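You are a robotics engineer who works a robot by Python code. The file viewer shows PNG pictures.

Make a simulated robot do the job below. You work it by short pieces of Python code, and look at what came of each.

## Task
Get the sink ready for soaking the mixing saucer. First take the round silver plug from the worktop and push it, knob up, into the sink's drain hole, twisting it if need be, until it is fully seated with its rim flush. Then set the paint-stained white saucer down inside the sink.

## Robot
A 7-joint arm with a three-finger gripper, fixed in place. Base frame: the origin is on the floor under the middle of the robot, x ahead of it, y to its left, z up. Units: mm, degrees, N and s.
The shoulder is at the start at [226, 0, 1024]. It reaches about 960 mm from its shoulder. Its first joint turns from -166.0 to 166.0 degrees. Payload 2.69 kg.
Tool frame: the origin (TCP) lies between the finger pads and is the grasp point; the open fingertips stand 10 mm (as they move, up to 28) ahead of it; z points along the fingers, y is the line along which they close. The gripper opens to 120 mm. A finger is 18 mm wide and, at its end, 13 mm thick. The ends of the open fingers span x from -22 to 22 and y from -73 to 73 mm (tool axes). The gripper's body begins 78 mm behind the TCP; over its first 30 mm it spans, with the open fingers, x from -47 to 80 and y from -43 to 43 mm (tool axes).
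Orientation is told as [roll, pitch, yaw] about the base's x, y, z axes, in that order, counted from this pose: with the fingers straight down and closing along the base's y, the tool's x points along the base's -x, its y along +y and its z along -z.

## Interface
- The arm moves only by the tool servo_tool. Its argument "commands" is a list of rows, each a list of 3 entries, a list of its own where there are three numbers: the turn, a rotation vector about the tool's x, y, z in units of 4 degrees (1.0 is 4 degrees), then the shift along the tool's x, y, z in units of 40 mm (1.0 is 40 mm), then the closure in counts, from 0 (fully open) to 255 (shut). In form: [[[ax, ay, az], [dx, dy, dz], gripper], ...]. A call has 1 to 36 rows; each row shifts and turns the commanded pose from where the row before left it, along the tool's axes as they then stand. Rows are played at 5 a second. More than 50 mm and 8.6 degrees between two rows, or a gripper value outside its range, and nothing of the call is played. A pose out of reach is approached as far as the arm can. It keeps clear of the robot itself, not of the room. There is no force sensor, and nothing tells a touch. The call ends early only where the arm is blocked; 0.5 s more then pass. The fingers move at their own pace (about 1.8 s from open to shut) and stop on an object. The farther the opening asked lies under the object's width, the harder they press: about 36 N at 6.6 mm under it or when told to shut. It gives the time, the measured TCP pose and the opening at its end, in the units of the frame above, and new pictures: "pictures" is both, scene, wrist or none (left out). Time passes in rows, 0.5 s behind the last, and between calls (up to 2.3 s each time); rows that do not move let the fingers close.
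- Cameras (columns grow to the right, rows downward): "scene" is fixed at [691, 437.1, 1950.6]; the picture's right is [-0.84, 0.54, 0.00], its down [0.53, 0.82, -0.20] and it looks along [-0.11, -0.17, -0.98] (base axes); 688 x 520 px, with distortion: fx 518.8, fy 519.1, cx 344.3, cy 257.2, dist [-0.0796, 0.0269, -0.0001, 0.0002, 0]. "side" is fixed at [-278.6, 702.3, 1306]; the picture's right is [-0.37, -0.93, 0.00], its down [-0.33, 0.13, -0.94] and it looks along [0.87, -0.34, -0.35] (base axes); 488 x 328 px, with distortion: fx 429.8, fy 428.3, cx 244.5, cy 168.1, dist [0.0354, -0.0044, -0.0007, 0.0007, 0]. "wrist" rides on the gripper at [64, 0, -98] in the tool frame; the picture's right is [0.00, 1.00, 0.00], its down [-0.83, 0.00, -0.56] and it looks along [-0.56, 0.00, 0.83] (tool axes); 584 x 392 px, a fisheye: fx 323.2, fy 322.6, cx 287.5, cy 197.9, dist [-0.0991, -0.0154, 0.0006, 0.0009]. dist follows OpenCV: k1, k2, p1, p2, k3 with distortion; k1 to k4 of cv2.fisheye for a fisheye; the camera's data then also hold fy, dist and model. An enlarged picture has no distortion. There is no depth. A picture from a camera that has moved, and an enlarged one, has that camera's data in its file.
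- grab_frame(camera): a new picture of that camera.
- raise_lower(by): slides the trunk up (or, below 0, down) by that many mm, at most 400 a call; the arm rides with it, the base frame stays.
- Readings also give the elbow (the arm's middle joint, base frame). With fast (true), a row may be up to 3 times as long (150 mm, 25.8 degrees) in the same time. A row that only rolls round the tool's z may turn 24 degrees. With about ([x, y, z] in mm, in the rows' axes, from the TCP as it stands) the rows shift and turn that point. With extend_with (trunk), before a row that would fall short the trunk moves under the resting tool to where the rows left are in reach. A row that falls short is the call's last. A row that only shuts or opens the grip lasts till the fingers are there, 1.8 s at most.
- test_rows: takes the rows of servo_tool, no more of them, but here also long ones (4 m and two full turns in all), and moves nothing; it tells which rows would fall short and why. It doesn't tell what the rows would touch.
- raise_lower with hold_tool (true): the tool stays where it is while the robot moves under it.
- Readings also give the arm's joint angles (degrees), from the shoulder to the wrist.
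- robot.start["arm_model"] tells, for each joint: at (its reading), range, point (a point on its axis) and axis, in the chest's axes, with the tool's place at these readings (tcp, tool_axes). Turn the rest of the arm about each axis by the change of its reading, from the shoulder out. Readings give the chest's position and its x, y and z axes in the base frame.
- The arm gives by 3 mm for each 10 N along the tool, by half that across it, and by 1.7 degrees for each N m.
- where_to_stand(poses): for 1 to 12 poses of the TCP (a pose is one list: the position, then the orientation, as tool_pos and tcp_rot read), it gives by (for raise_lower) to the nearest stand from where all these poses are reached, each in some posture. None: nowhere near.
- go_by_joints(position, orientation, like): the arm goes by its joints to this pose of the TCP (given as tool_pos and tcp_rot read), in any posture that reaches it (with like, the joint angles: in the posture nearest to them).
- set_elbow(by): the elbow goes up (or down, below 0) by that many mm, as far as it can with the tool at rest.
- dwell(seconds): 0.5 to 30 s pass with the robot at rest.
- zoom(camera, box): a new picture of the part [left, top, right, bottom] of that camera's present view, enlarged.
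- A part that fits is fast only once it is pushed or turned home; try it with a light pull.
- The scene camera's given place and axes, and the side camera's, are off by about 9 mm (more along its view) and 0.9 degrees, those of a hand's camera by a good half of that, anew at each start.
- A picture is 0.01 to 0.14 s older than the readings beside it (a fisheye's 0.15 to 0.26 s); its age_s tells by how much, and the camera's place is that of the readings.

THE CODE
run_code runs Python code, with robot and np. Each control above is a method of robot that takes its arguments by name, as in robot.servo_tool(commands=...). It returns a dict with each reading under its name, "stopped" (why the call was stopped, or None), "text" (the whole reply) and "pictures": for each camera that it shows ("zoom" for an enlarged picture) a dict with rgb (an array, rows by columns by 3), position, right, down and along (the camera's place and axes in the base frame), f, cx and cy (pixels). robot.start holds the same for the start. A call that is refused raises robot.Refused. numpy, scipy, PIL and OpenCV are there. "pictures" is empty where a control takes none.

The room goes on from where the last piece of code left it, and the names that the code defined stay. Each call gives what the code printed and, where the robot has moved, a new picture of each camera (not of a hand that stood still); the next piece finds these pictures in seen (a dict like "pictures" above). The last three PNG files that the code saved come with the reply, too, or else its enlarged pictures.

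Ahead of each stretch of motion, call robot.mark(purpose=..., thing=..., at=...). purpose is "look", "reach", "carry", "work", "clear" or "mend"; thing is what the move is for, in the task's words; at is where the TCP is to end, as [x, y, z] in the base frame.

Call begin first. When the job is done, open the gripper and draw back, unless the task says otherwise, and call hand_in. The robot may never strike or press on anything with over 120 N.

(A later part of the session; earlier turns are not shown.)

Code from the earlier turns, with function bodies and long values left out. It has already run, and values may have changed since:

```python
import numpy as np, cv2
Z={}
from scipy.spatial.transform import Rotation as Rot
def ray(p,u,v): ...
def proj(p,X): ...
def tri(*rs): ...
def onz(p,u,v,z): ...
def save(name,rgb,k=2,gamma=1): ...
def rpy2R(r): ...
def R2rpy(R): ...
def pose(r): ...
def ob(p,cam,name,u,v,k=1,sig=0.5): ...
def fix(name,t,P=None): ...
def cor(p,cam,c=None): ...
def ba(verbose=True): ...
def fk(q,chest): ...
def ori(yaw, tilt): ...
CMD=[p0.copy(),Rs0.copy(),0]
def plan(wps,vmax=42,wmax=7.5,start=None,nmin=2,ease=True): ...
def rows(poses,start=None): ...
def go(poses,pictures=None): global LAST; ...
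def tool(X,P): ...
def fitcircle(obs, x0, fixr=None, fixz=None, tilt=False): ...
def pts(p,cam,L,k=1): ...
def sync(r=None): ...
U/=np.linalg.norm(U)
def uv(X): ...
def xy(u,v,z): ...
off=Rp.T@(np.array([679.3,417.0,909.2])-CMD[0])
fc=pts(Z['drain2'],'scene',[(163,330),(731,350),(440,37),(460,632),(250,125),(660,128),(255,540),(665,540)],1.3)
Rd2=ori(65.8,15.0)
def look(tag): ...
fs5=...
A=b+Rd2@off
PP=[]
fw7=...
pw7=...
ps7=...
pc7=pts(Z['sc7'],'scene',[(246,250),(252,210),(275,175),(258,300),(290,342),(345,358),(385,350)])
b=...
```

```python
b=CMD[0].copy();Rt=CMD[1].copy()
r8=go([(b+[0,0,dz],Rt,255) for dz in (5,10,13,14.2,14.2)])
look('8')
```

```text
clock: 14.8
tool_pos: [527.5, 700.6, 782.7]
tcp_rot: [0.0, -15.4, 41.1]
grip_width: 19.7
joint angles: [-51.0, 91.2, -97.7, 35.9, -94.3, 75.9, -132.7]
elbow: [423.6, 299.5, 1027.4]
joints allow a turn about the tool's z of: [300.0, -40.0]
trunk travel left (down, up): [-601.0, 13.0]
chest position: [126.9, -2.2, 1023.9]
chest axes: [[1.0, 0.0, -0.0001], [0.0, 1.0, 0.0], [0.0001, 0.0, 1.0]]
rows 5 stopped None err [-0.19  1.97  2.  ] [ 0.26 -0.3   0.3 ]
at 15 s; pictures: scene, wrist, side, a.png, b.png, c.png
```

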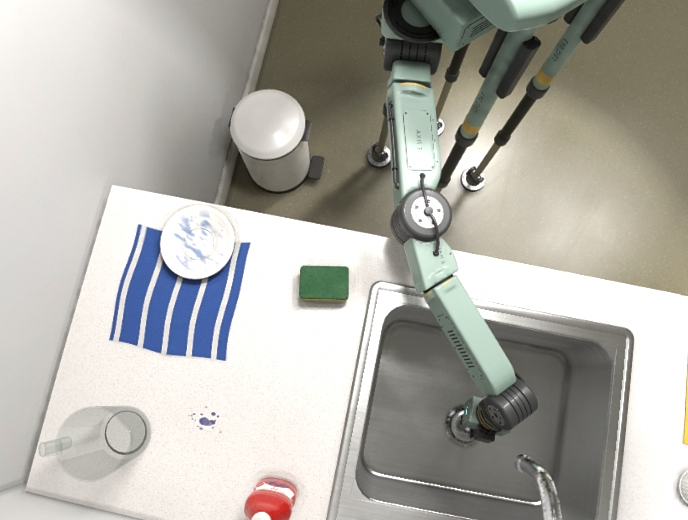

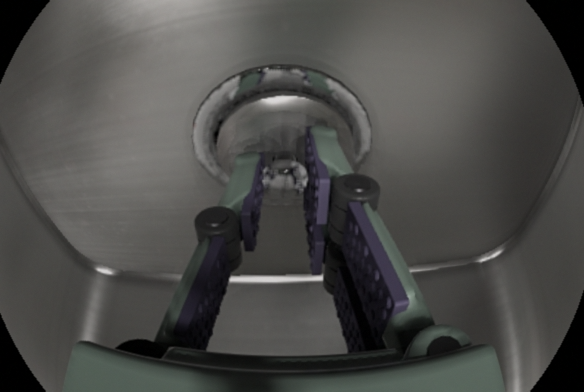

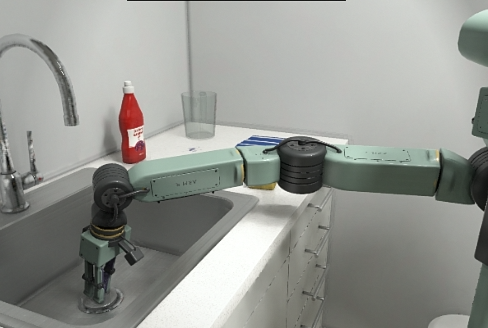

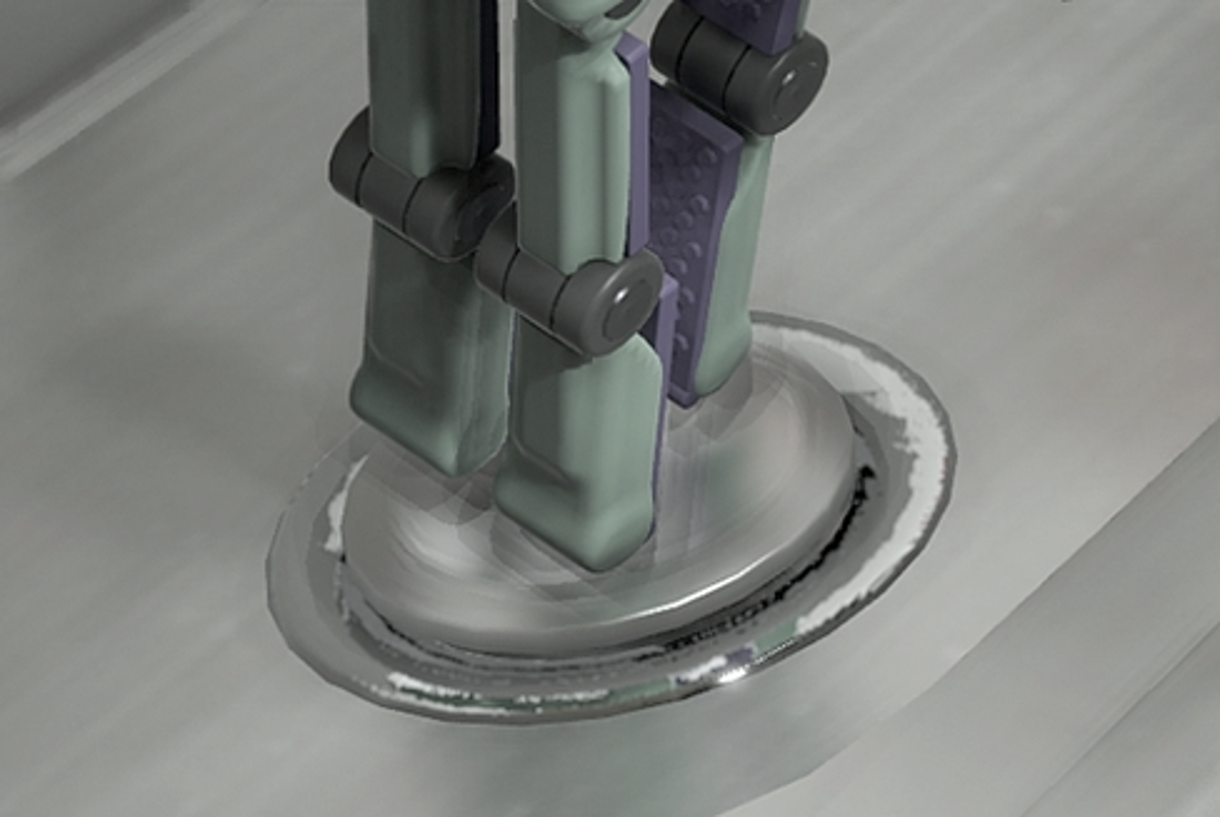

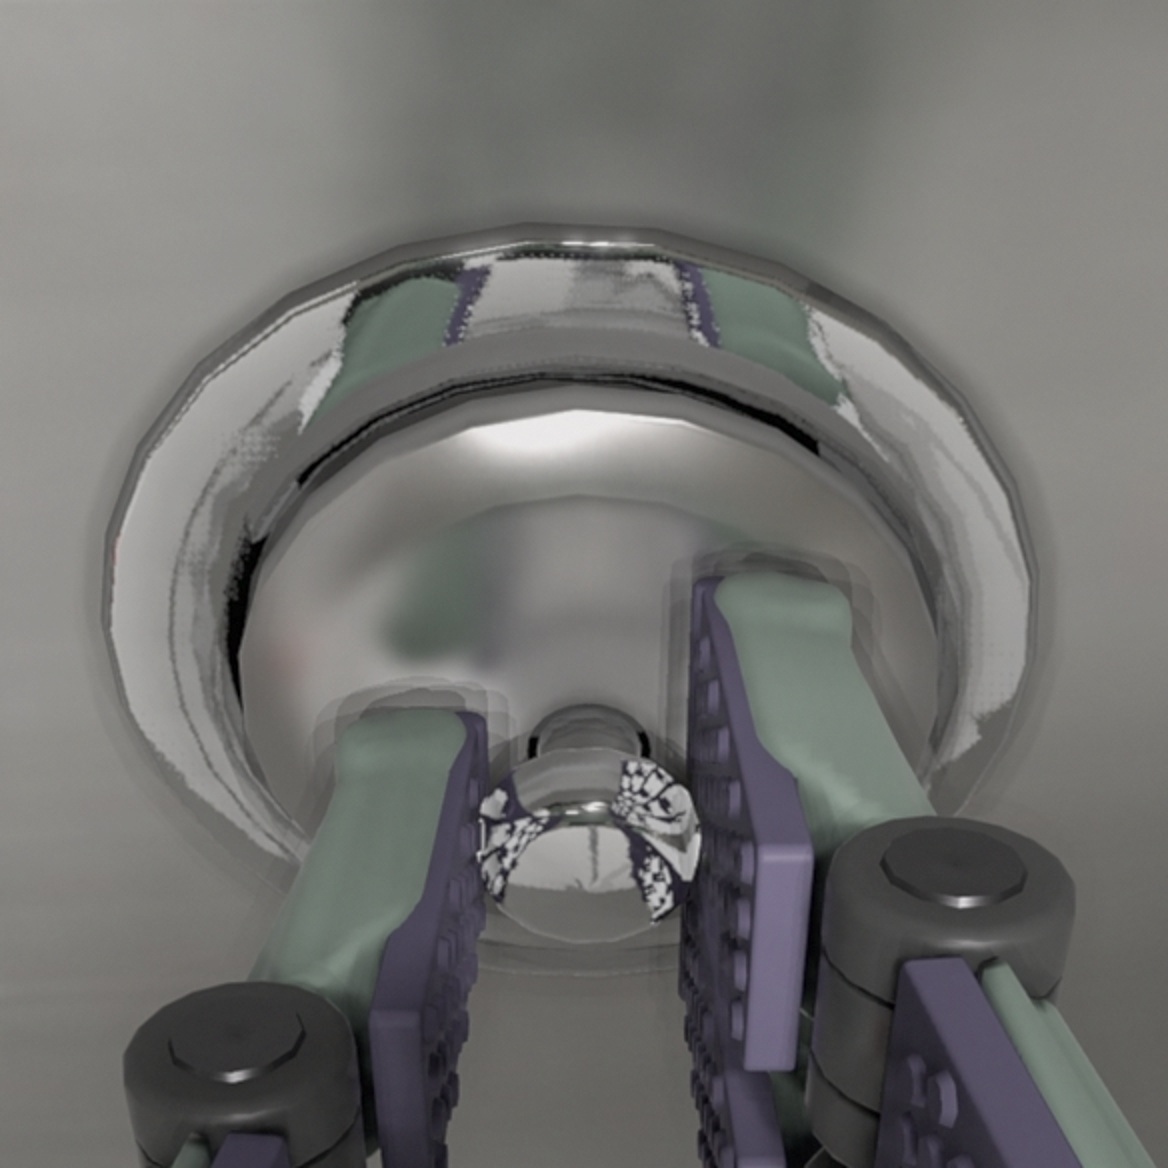

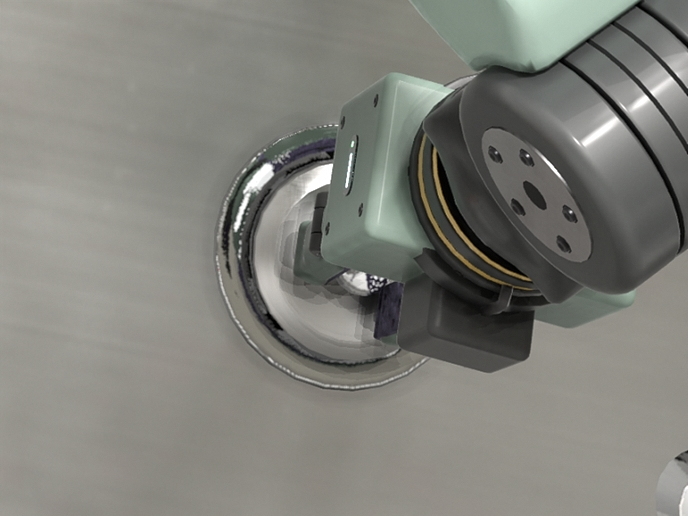

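```python
def ortho(q,c,z,half=60,res=.25):
    g=np.arange(-half,half,res);xx,yy=np.meshgrid(g,g)
    X=np.stack([c[0]+xx,c[1]+yy,np.full_like(xx,z)],-1).reshape(-1,3)-q['position']
    w=X@q['along'];u=(X@q['right'])/w*q['f']+q['cx'];v=(X@q['down'])/w*q['f']+q['cy']
    n=len(g);im=cv2.cvtColor(np.ascontiguousarray(q['rgb']),cv2.COLOR_RGB2GRAY).astype(np.float32)
    return cv2.remap(im,u.reshape(n,n).astype(np.float32),v.reshape(n,n).astype(np.float32),cv2.INTER_CUBIC,borderValue=0)
qs=dict(scene=cor(Z['plug'],'scene'),side=cor(Z['splug'],'side'),w1=cor(Z['w1_plug'],'wrist'),w3=cor(Z['w3'],'wrist'))
O={k:ortho(q,(679.3,417),908.) for k,q in qs.items()}
def hp(a,s1=1.5,s2=8): return cv2.GaussianBlur(a,(0,0),s1)-cv2.GaussianBlur(a,(0,0),s2)
save('a.png',np.repeat(np.vstack([np.hstack([O['scene'],O['side']]),np.hstack([O['w1'],O['w3']])]).clip(0,255)[...,None],3,2),1.2,2)
g=np.arange(-60,60,.25);xx,yy=np.meshgrid(g,g)
for k in ('side','w1','w3'):
    uu=xx*U[0]+yy*U[1];rr=np.hypot(xx,yy)
    m=(rr>42)&(uu<22)&(cv2.erode((O[k]>150).astype(np.uint8),np.ones((33,33)))>0)&(cv2.erode((O['scene']>150).astype(np.uint8),np.ones((33,33)))>0)
    a=hp(O['scene'])*m;bb=hp(O[k]);best=[]
    for dx in range(-32,33):
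        for dy in range(-32,33):
            t=np.roll(bb,(-dy,-dx),(0,1))[m];best.append(((a[m]*t).sum()/np.sqrt((a[m]**2).sum()*(t**2).sum()),dx/4,dy/4))
    best.sort(reverse=True);print(k,m.sum(),best[:2],best[60])
ow=pts(Z['w1_plug'],'wrist',[(525,171),(450,177),(300,245),(220,400),(224,500),(290,620),(400,690),(520,710),(650,680),(760,580),(803,470),(800,390),(745,275),(610,186)],2)
os_=pts(Z['plug'],'scene',[(229,275),(453,275),(341,160),(341,387),(261,194),(421,194),(262,354),(420,354)])
od=pts(Z['splug'],'side',[(128,176),(349,176),(200,134),(280,135),(240,212),(300,205),(170,203)])
o3=pts(Z['w3'],'wrist',[(128,600),(160,460),(260,350),(400,290),(520,272),(628,263),(765,290),(885,345),(980,420),(1035,505),(1057,610),(600,980),(140,700)],2)
for z in (908,911.3,913,914.6):
    print(z,[fitcircle(o,[679,417,911,34],fixz=z)[0][[0,1,3]] for o in (os_,od,ow,o3)])
```

```text
side 78076 [(np.float32(0.74750227), -2.75, 1.0), (np.float32(0.7432607), -2.75, 1.25)] (np.float32(0.2606757), -2.0, 0.25)
w1 16130 [(np.float32(0.9382804), 0.25, -0.5), (np.float32(0.9024343), 0.5, -0.5)] (np.float32(0.32339007), 1.0, 0.25)
w3 1913 [(np.float32(0.971978), -0.75, 0.5), (np.float32(0.9615761), -0.75, 0.75)] (np.float32(0.38369843), 6.5, 2.5)
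908 [array([678.93, 417.49,  34.07]), array([686.77, 414.72,  34.26]), array([681.49, 418.61,  34.77]), array([681.94, 420.29,  35.33])]
911.3 [array([678.96, 417.54,  33.96]), array([678.82, 417.16,  33.98]), array([680.1 , 417.27,  34.17]), array([679.91, 418.29,  34.39])]
913 [array([678.98, 417.57,  33.9 ]), array([674.73, 418.41,  33.84]), array([679.39, 416.58,  33.86]), array([678.87, 417.27,  33.9 ])]
914.6 [array([678.99, 417.59,  33.85]), array([670.88, 419.59,  33.7 ]), array([678.71, 415.94,  33.57]), array([677.88, 416.3 ,  33.45])]
at 15 s; pictures: a.png
```

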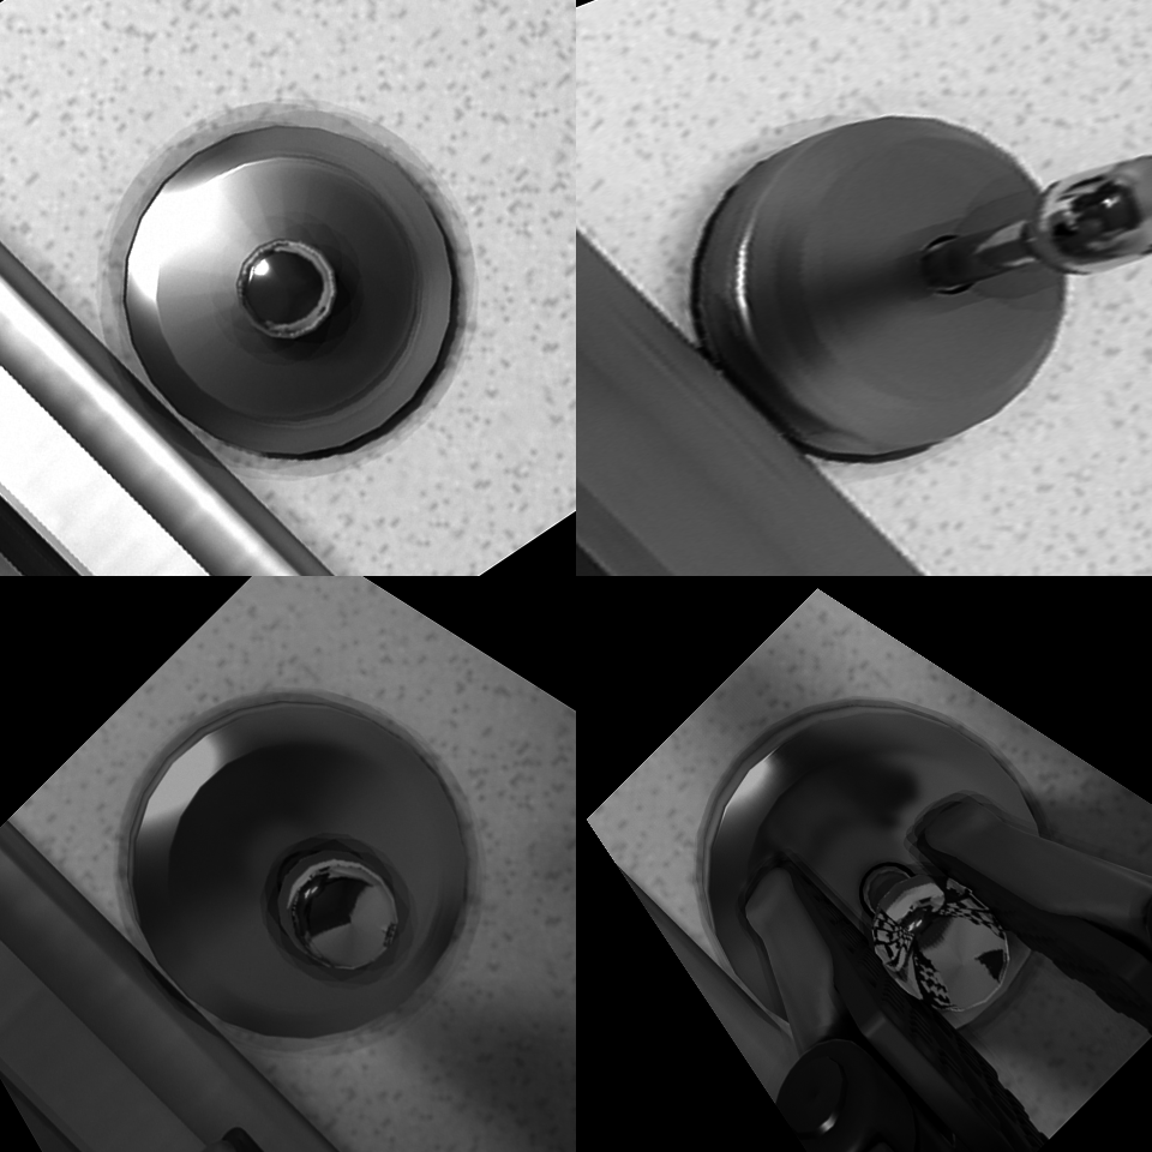

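```python
fw8=pts(Z['w8'],'wrist',[(112,630),(118,540),(148,455),(205,380),(295,310),(400,265),(525,241),(655,246),(770,278),(880,338),(960,415),(1008,495),(1030,585),(1026,670),(130,720)],2)
pw8=pts(Z['w8'],'wrist',[(240,660),(255,590),(305,515),(380,460),(470,422),(575,409),(690,421),(785,455),(860,505),(915,575),(938,655),(932,730),(248,740)],2)
ps8=pts(Z['sd8'],'side',[(343,535),(358,488),(776,354),(826,389),(853,439),(821,504),(746,570),(686,599),(606,622),(516,633),(436,624),(371,592)],2.5)
Z['sc8z']=robot.zoom(camera='scene',box=[437,402,493,448])['pictures']['zoom']
Z['sd8z']=robot.zoom(camera='side',box=[74,282,128,318])['pictures']['zoom']
for nm,f,p_ in (('wrist',fw8,pw8),('side',fs5,ps8)):
  for dz in (3.5,4.5,5.5):
    a=fitcircle(f,[534,705,738,45.2],fixz=738.5);b=fitcircle(p_,[534,705,742,33.8],fixz=738.5+dz)
    print(nm,dz,a,b,b[0][:2]-a[0][:2])
# shift of the plug between the pressed and the lifted picture
def shift(a,b,box,rng=30):
    ga=hp(cv2.cvtColor(np.ascontiguousarray(a),cv2.COLOR_RGB2GRAY).astype(np.float32),.8,6);gb=hp(cv2.cvtColor(np.ascontiguousarray(b),cv2.COLOR_RGB2GRAY).astype(np.float32),.8,6)
    l,t,r,bt=box;m=cv2.matchTemplate(gb[t-rng:bt+rng,l-rng:r+rng],ga[t:bt,l:r],cv2.TM_CCOEFF_NORMED)
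    _,mx,_,(x,y)=cv2.minMaxLoc(m);return x-rng,y-rng,round(mx,2)
print(shift(Z['sd7z']['rgb'],Z['sd8z']['rgb'],(100,60,290,190),20),Z['sd8z']['f'])
print(shift(Z['sc7z']['rgb'],Z['sc8z']['rgb'],(235,190,420,330),25),Z['sc8z']['f'])
save('a.png',Z['sd8z']['rgb'],2,.7);save('b.png',Z['sc8z']['rgb'],1.3,.7)
```

```text
wrist 3.5 (array([535.58, 703.9 , 738.  ,  45.75]), 0.1) (array([535.74, 706.36, 742.  ,  34.9 ]), 0.09) [0.16 2.46]
wrist 4.5 (array([535.58, 703.9 , 738.  ,  45.75]), 0.1) (array([535.07, 705.8 , 742.  ,  34.61]), 0.09) [-0.51  1.89]
wrist 5.5 (array([535.58, 703.9 , 738.  ,  45.75]), 0.1) (array([534.4 , 705.23, 742.  ,  34.33]), 0.09) [-1.18  1.32]
side 3.5 (array([531.72, 705.95, 738.  ,  46.03]), 0.15) (array([534.2 , 707.72, 742.  ,  33.4 ]), 0.31) [2.49 1.77]
side 4.5 (array([531.72, 705.95, 738.  ,  46.03]), 0.15) (array([532.77, 707.73, 742.  ,  33.34]), 0.31) [1.05 1.78]
side 5.5 (array([531.72, 705.95, 738.  ,  46.03]), 0.15) (array([531.33, 707.74, 742.  ,  33.28]), 0.31) [-0.39  1.79]
(-11, -3, 0.77) 3909.2
(13, 6, 0.68) 5580.8
at 15 s; pictures: a.png, b.png
```

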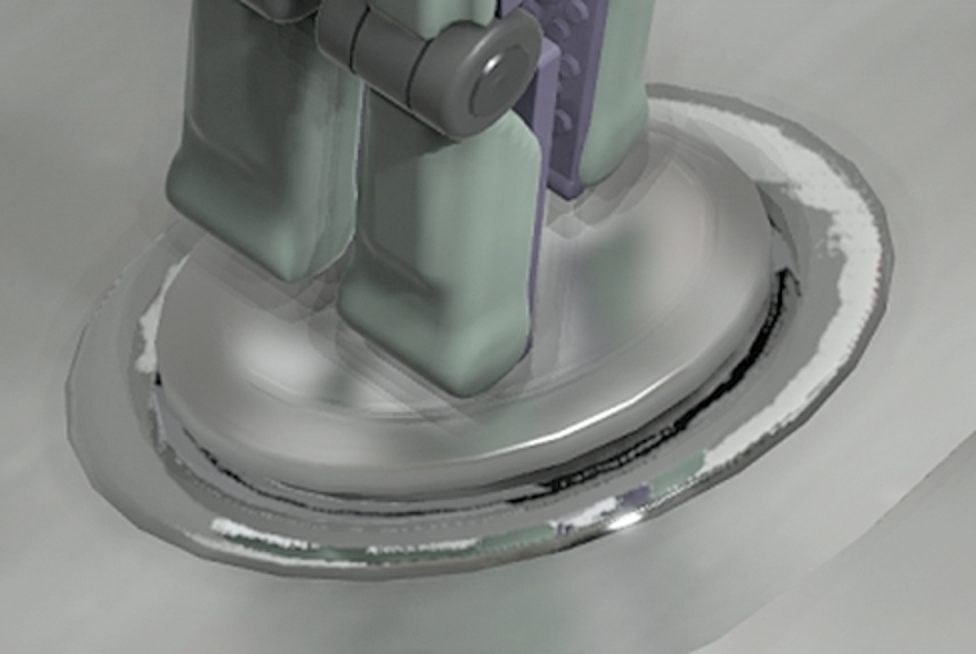

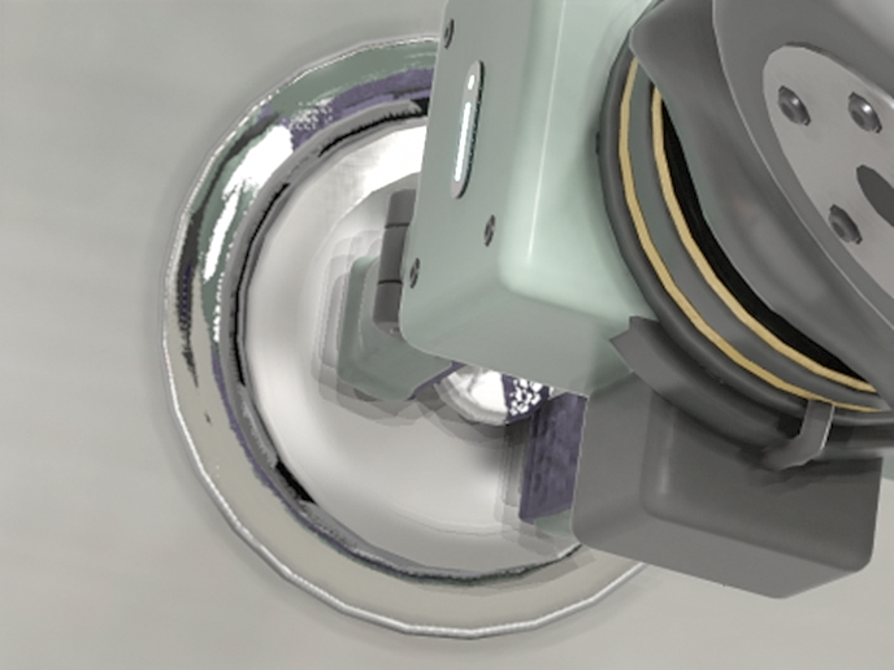

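```python
robot.mark(purpose='work',thing='push the plug home in the drain hole',at=[528.,699.,779.])
b=CMD[0].copy()
r9=go([(b+[0.6,-1.7,-0.3],Rt,255),(b+[0.6,-1.7,-2.2],Rt,255),(b+[0.6,-1.7,-2.2],Rt,255)])
look('9')
Z['sc9z']=robot.zoom(camera='scene',box=[437,402,493,448])['pictures']['zoom']
Z['sd9z']=robot.zoom(camera='side',box=[74,282,128,318])['pictures']['zoom']
save('c.png',Z['sc9z']['rgb'],1.3,.7)
print(shift(Z['sd7z']['rgb'],Z['sd9z']['rgb'],(100,60,290,190),20),shift(Z['sc7z']['rgb'],Z['sc9z']['rgb'],(235,190,420,330),25))
```

```text
clock: 15.4
tool_pos: [528.3, 696.8, 779.7]
tcp_rot: [0.0, -15.4, 41.1]
grip_width: 19.7
joint angles: [-50.3, 91.2, -97.8, 37.3, -94.4, 75.7, -132.1]
elbow: [429.9, 303.0, 1027.8]
joints allow a turn about the tool's z of: [300.0, -40.0]
trunk travel left (down, up): [-601.0, 13.0]
chest position: [126.8, -2.1, 1024.0]
chest axes: [[1.0, 0.0, 0.0], [0.0, 1.0, -0.0001], [0.0, 0.0001, 1.0]]
rows 3 stopped None err [ 0.01 -0.13  1.2 ] [ 0.26 -0.3   0.3 ]
(-2, -3, 0.83) (2, 0, 0.81)
at 15 s; pictures: scene, wrist, side, a.png, b.png, c.png
```

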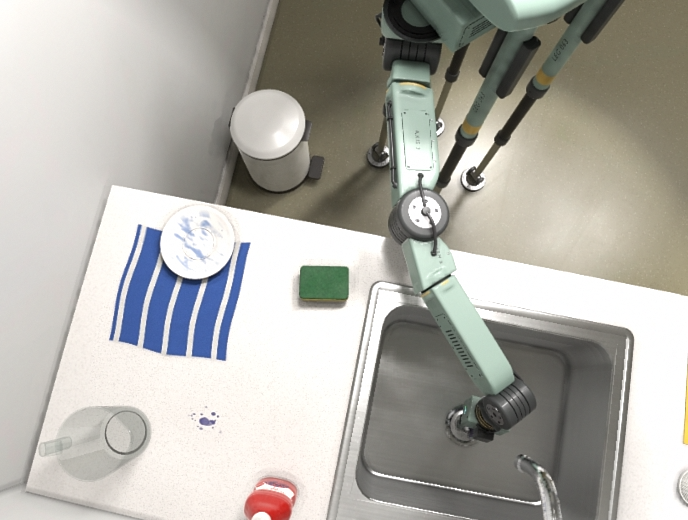

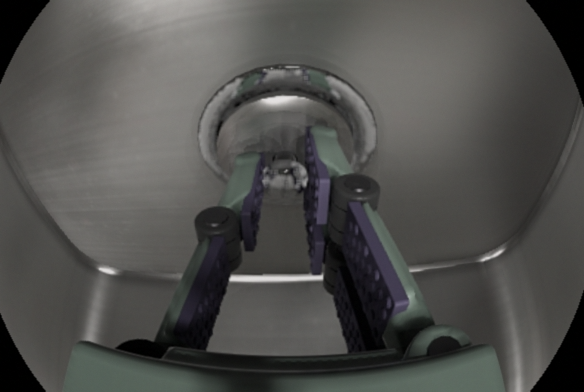

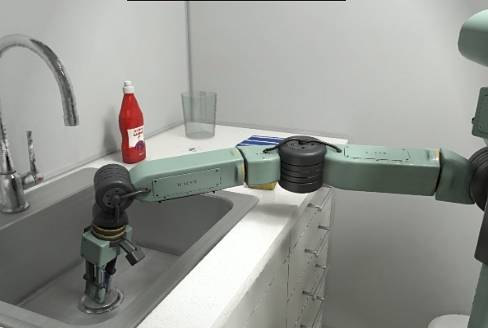

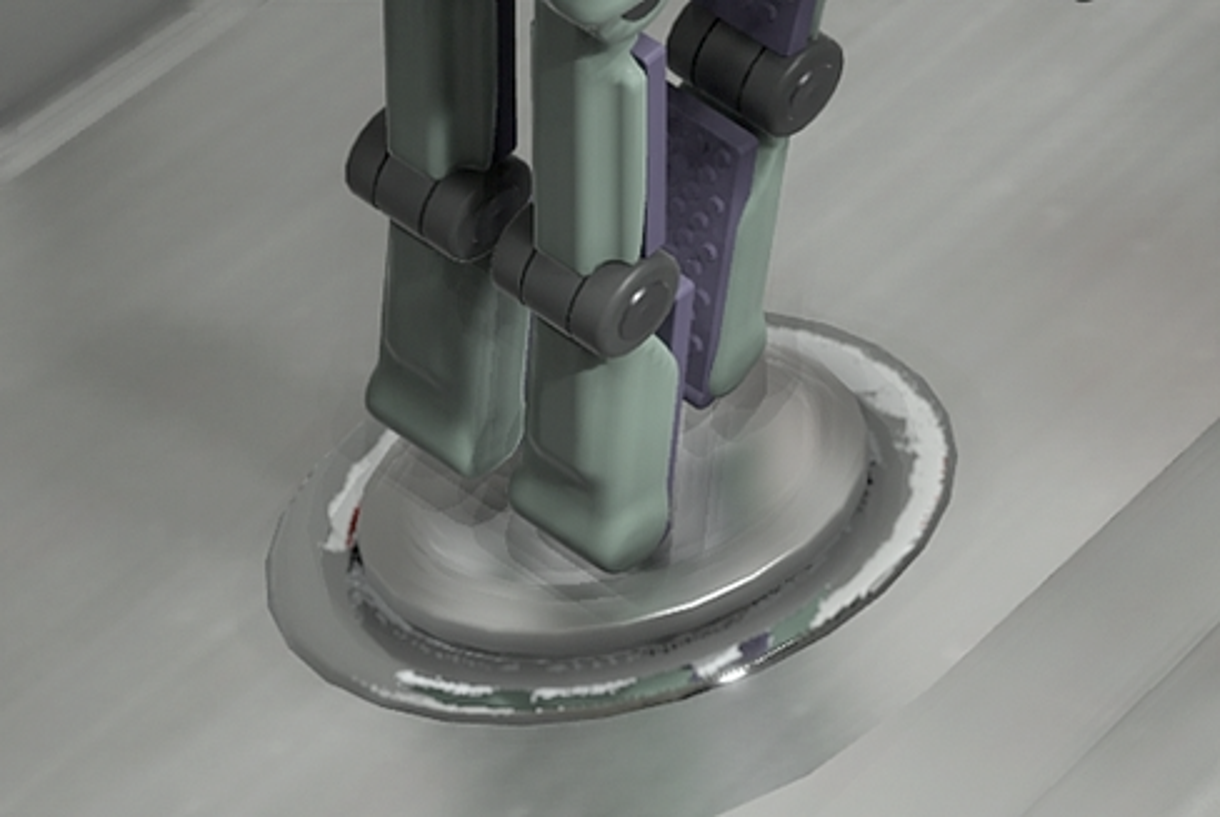

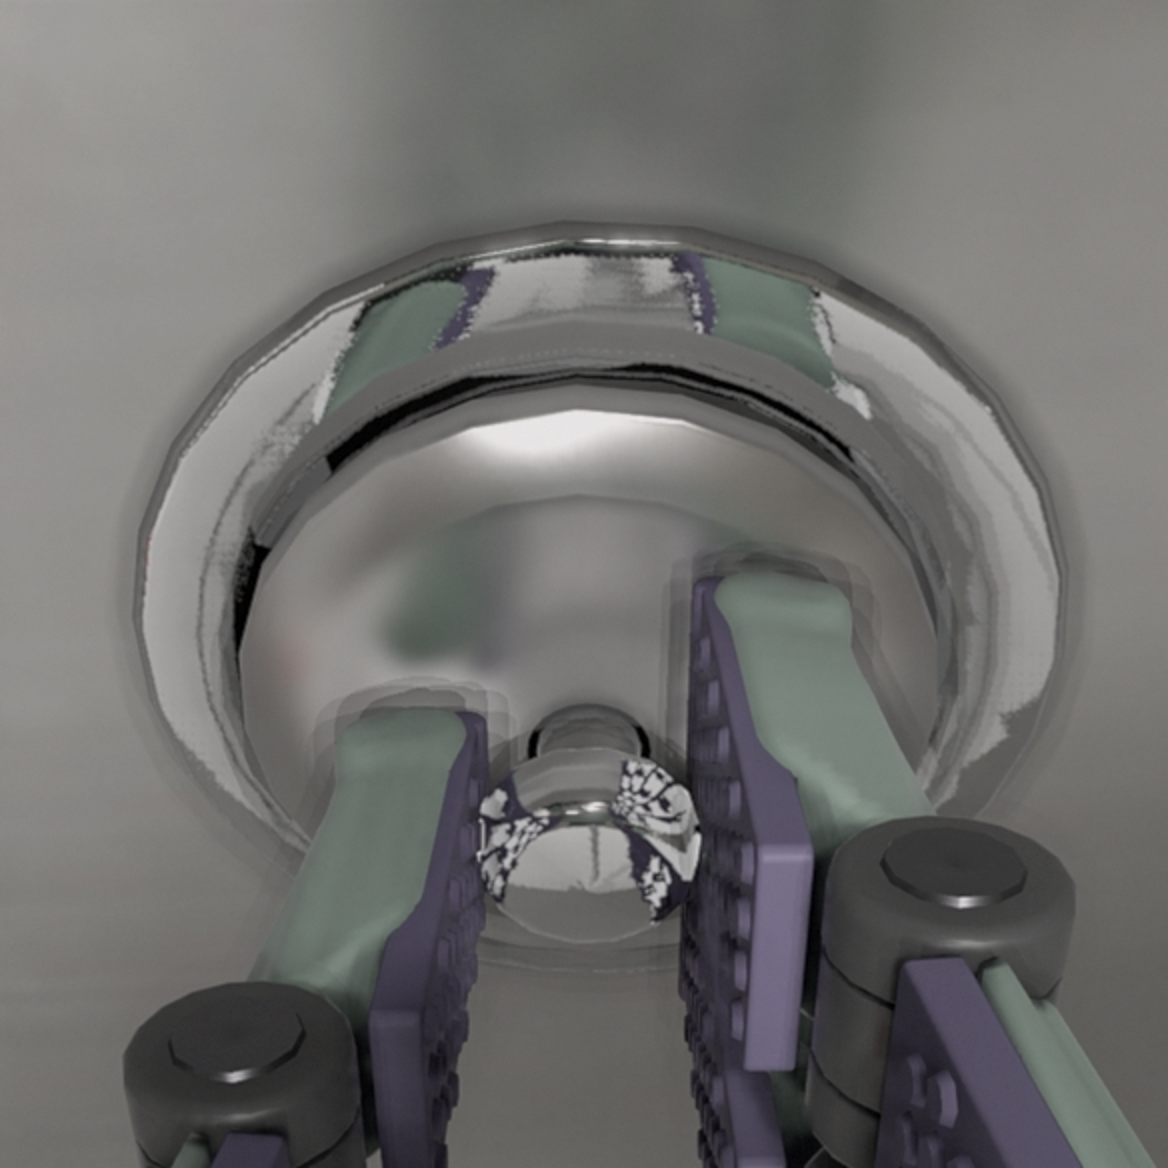

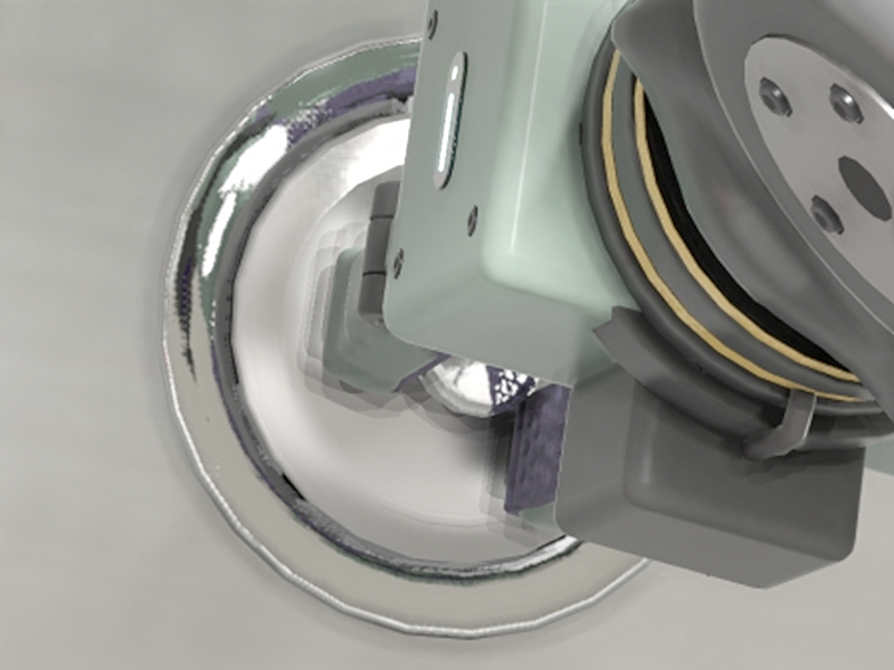

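```python
b=CMD[0].copy()+[-0.4,0.6,0];A=b+Rt@off;out=np.array([np.cos(np.radians(55)),np.sin(np.radians(55)),0])
PP=[]
for a,dz in [(0,0.5),(1,4),(4,8),(9,11.5),(14,14),(19,15.5),(22,16),(23,16),(23,16)]:
    Q=Rot.from_euler('z',a,degrees=True).as_matrix()
    PP.append((A+Q@(b-A)-[0,0,dz]+out*0.12*max(0,dz-1),Q@Rt,255))
r10=go(PP)
look('10')
Z['sc10z']=robot.zoom(camera='scene',box=[437,402,493,448])['pictures']['zoom']
Z['sd10z']=robot.zoom(camera='side',box=[74,282,128,318])['pictures']['zoom']
save('c.png',Z['sc10z']['rgb'],1.3,.7)
```

```text
clock: 17.3
tool_pos: [528.2, 701.5, 778.1]
tcp_rot: [1.3, -15.7, 62.9]
grip_width: 19.7
joint angles: [-47.2, 90.0, -94.8, 38.9, -91.5, 72.2, -155.9]
elbow: [444.4, 289.0, 1019.5]
joints allow a turn about the tool's z of: [330.0, -10.0]
trunk travel left (down, up): [-601.0, 13.0]
chest position: [123.1, -0.8, 1022.9]
chest axes: [[1.0, 0.0, 0.0016], [0.0, 1.0, 0.0018], [-0.0016, -0.0018, 1.0]]
rows 9 stopped None err [-2.92  3.94 15.6 ] [ 1.19  0.81 -0.56]
at 17 s; pictures: scene, wrist, side, a.png, b.png, c.png
```

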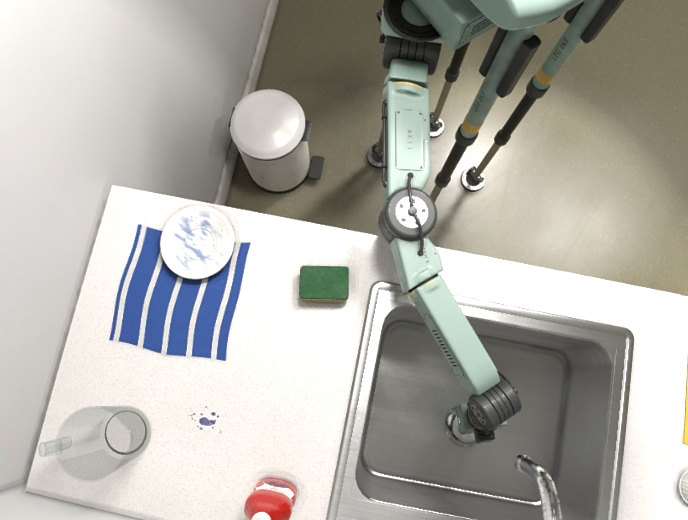

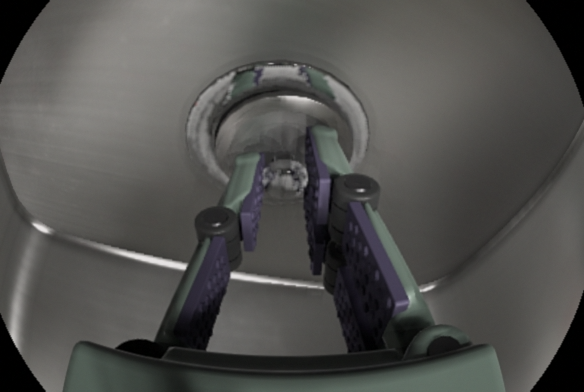

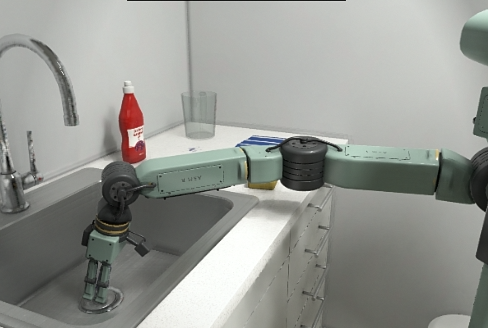

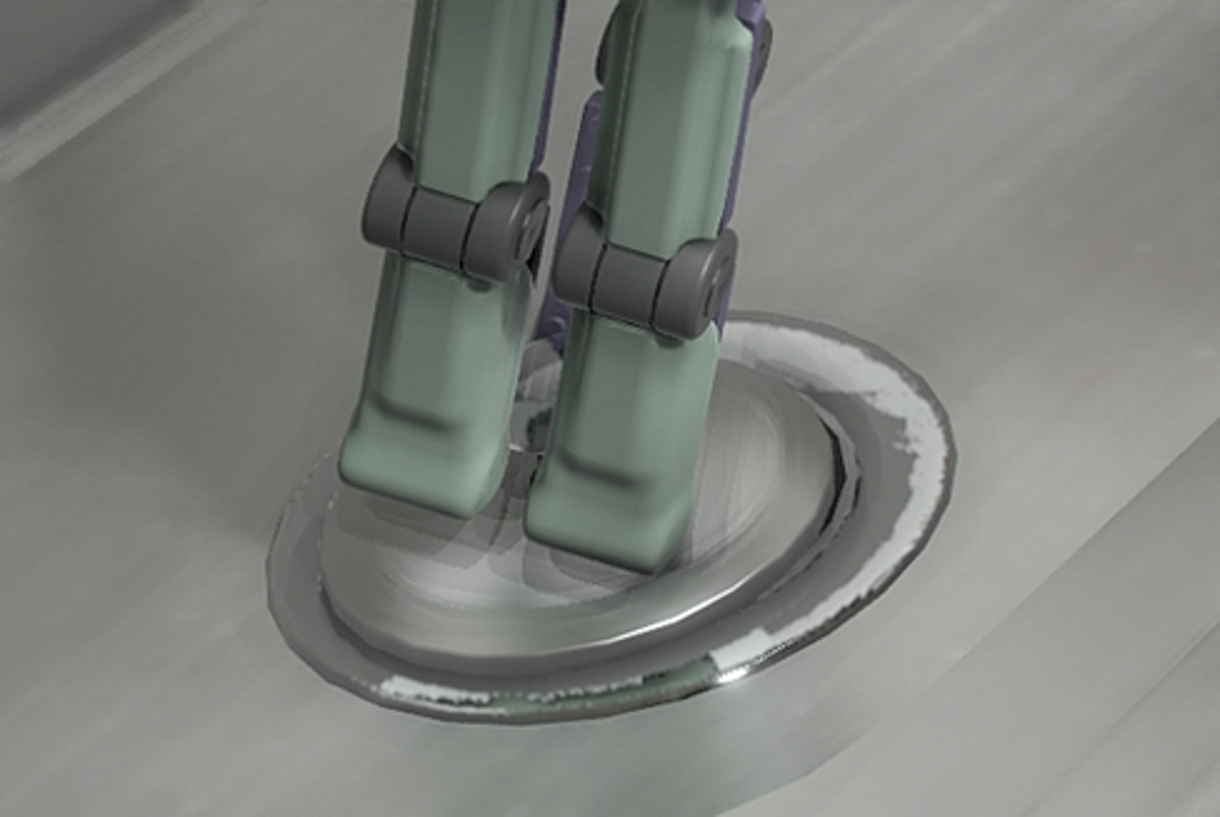

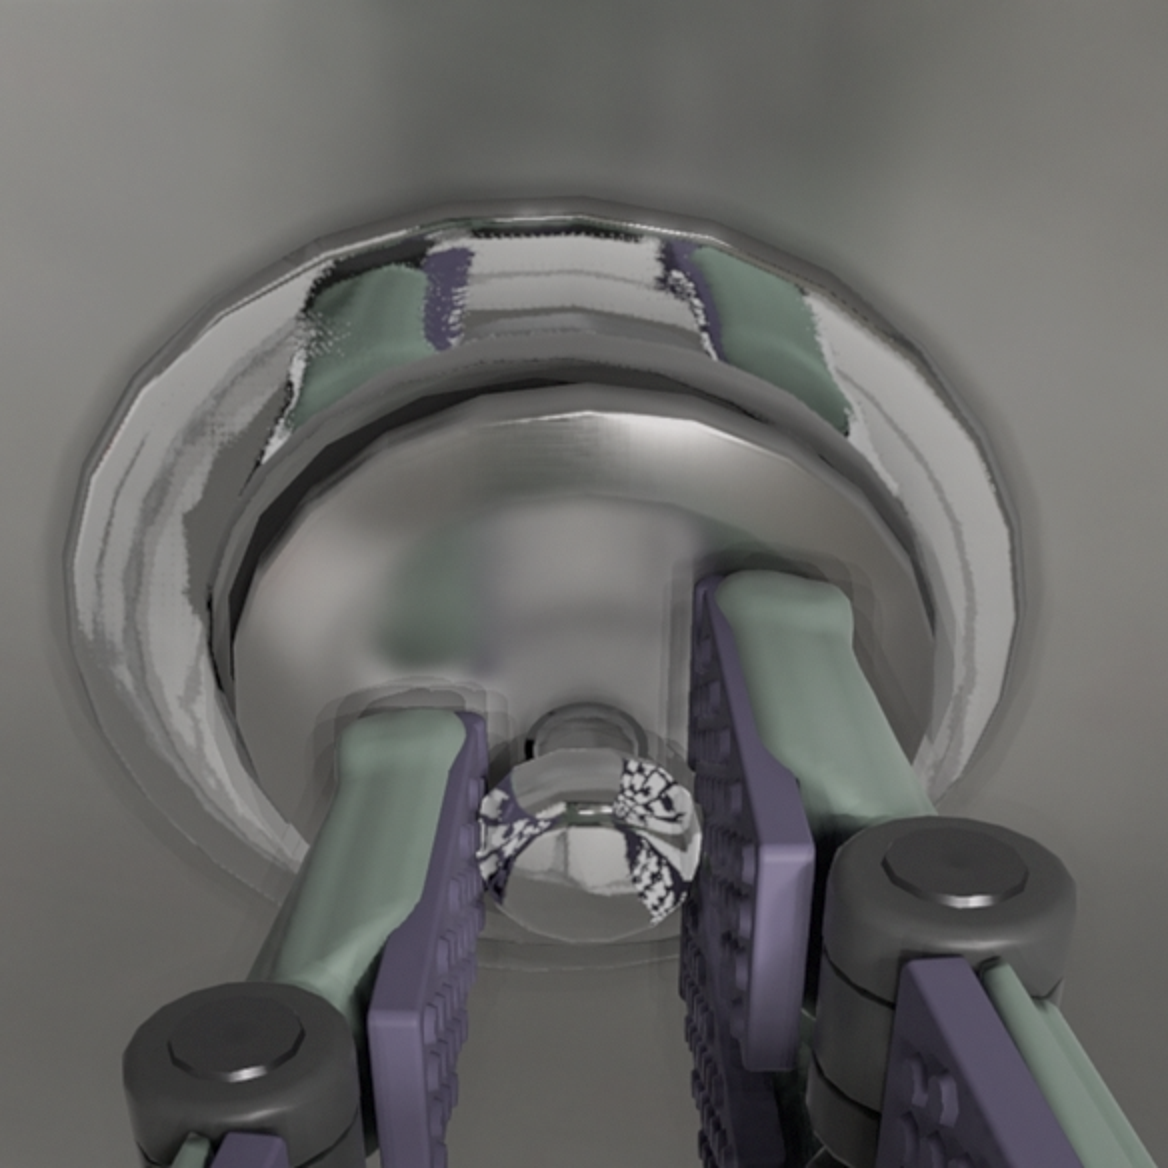

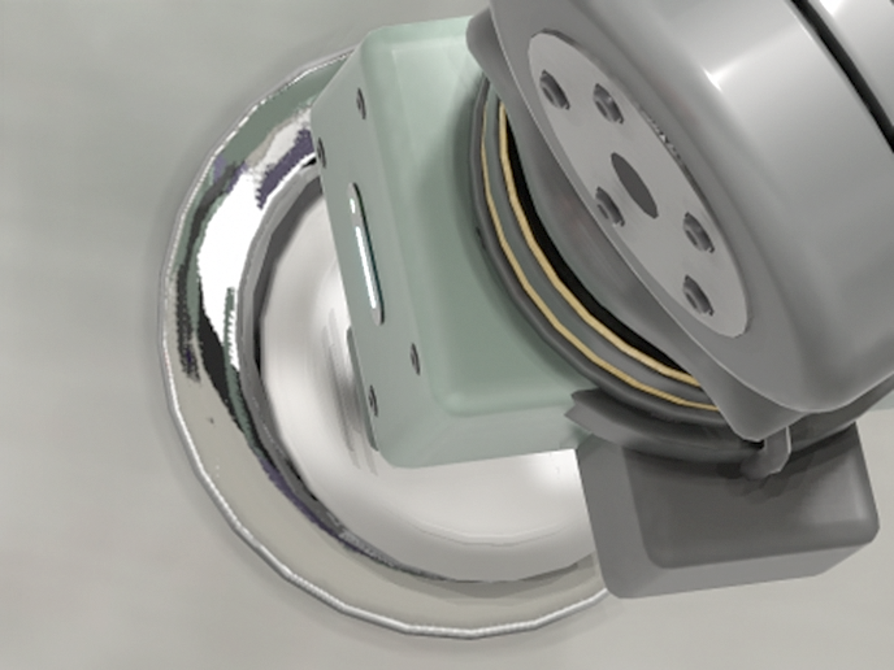

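```python
robot.mark(purpose='mend',thing='slide the plug back to the centre of the drain hole',at=[531.,698.,779.])
Q=Rot.from_euler('z',23,degrees=True).as_matrix();R11=Q@Rt;b11=A+Q@(b-A)
r11=go([(b11-[0,0,dz]+out*0.12*max(0,dz-1),R11,255) for dz in (12,7,3.5,2,2,2)])
def look2(tag):
    look(tag)
    Z['sc'+tag+'z']=robot.zoom(camera='scene',box=[437,402,493,448])['pictures']['zoom']
    save('c.png',Z['sc'+tag+'z']['rgb'],1.3,.7)
look2('11')
```

```text
clock: 18.6
tool_pos: [531.1, 697.5, 779.7]
tcp_rot: [0.2, -15.2, 63.9]
grip_width: 19.7
joint angles: [-46.3, 90.4, -95.2, 40.7, -91.7, 72.9, -156.0]
elbow: [448.3, 282.2, 1024.8]
joints allow a turn about the tool's z of: [330.0, -10.0]
trunk travel left (down, up): [-601.0, 13.0]
chest position: [126.3, -0.2, 1023.9]
chest axes: [[1.0, 0.0, 0.0], [0.0, 1.0, 0.0], [0.0, 0.0, 1.0]]
rows 6 stopped None err [0.95 1.32 3.2 ] [0.26 0.09 0.15]
at 19 s; pictures: scene, wrist, side, a.png, b.png, c.png
```

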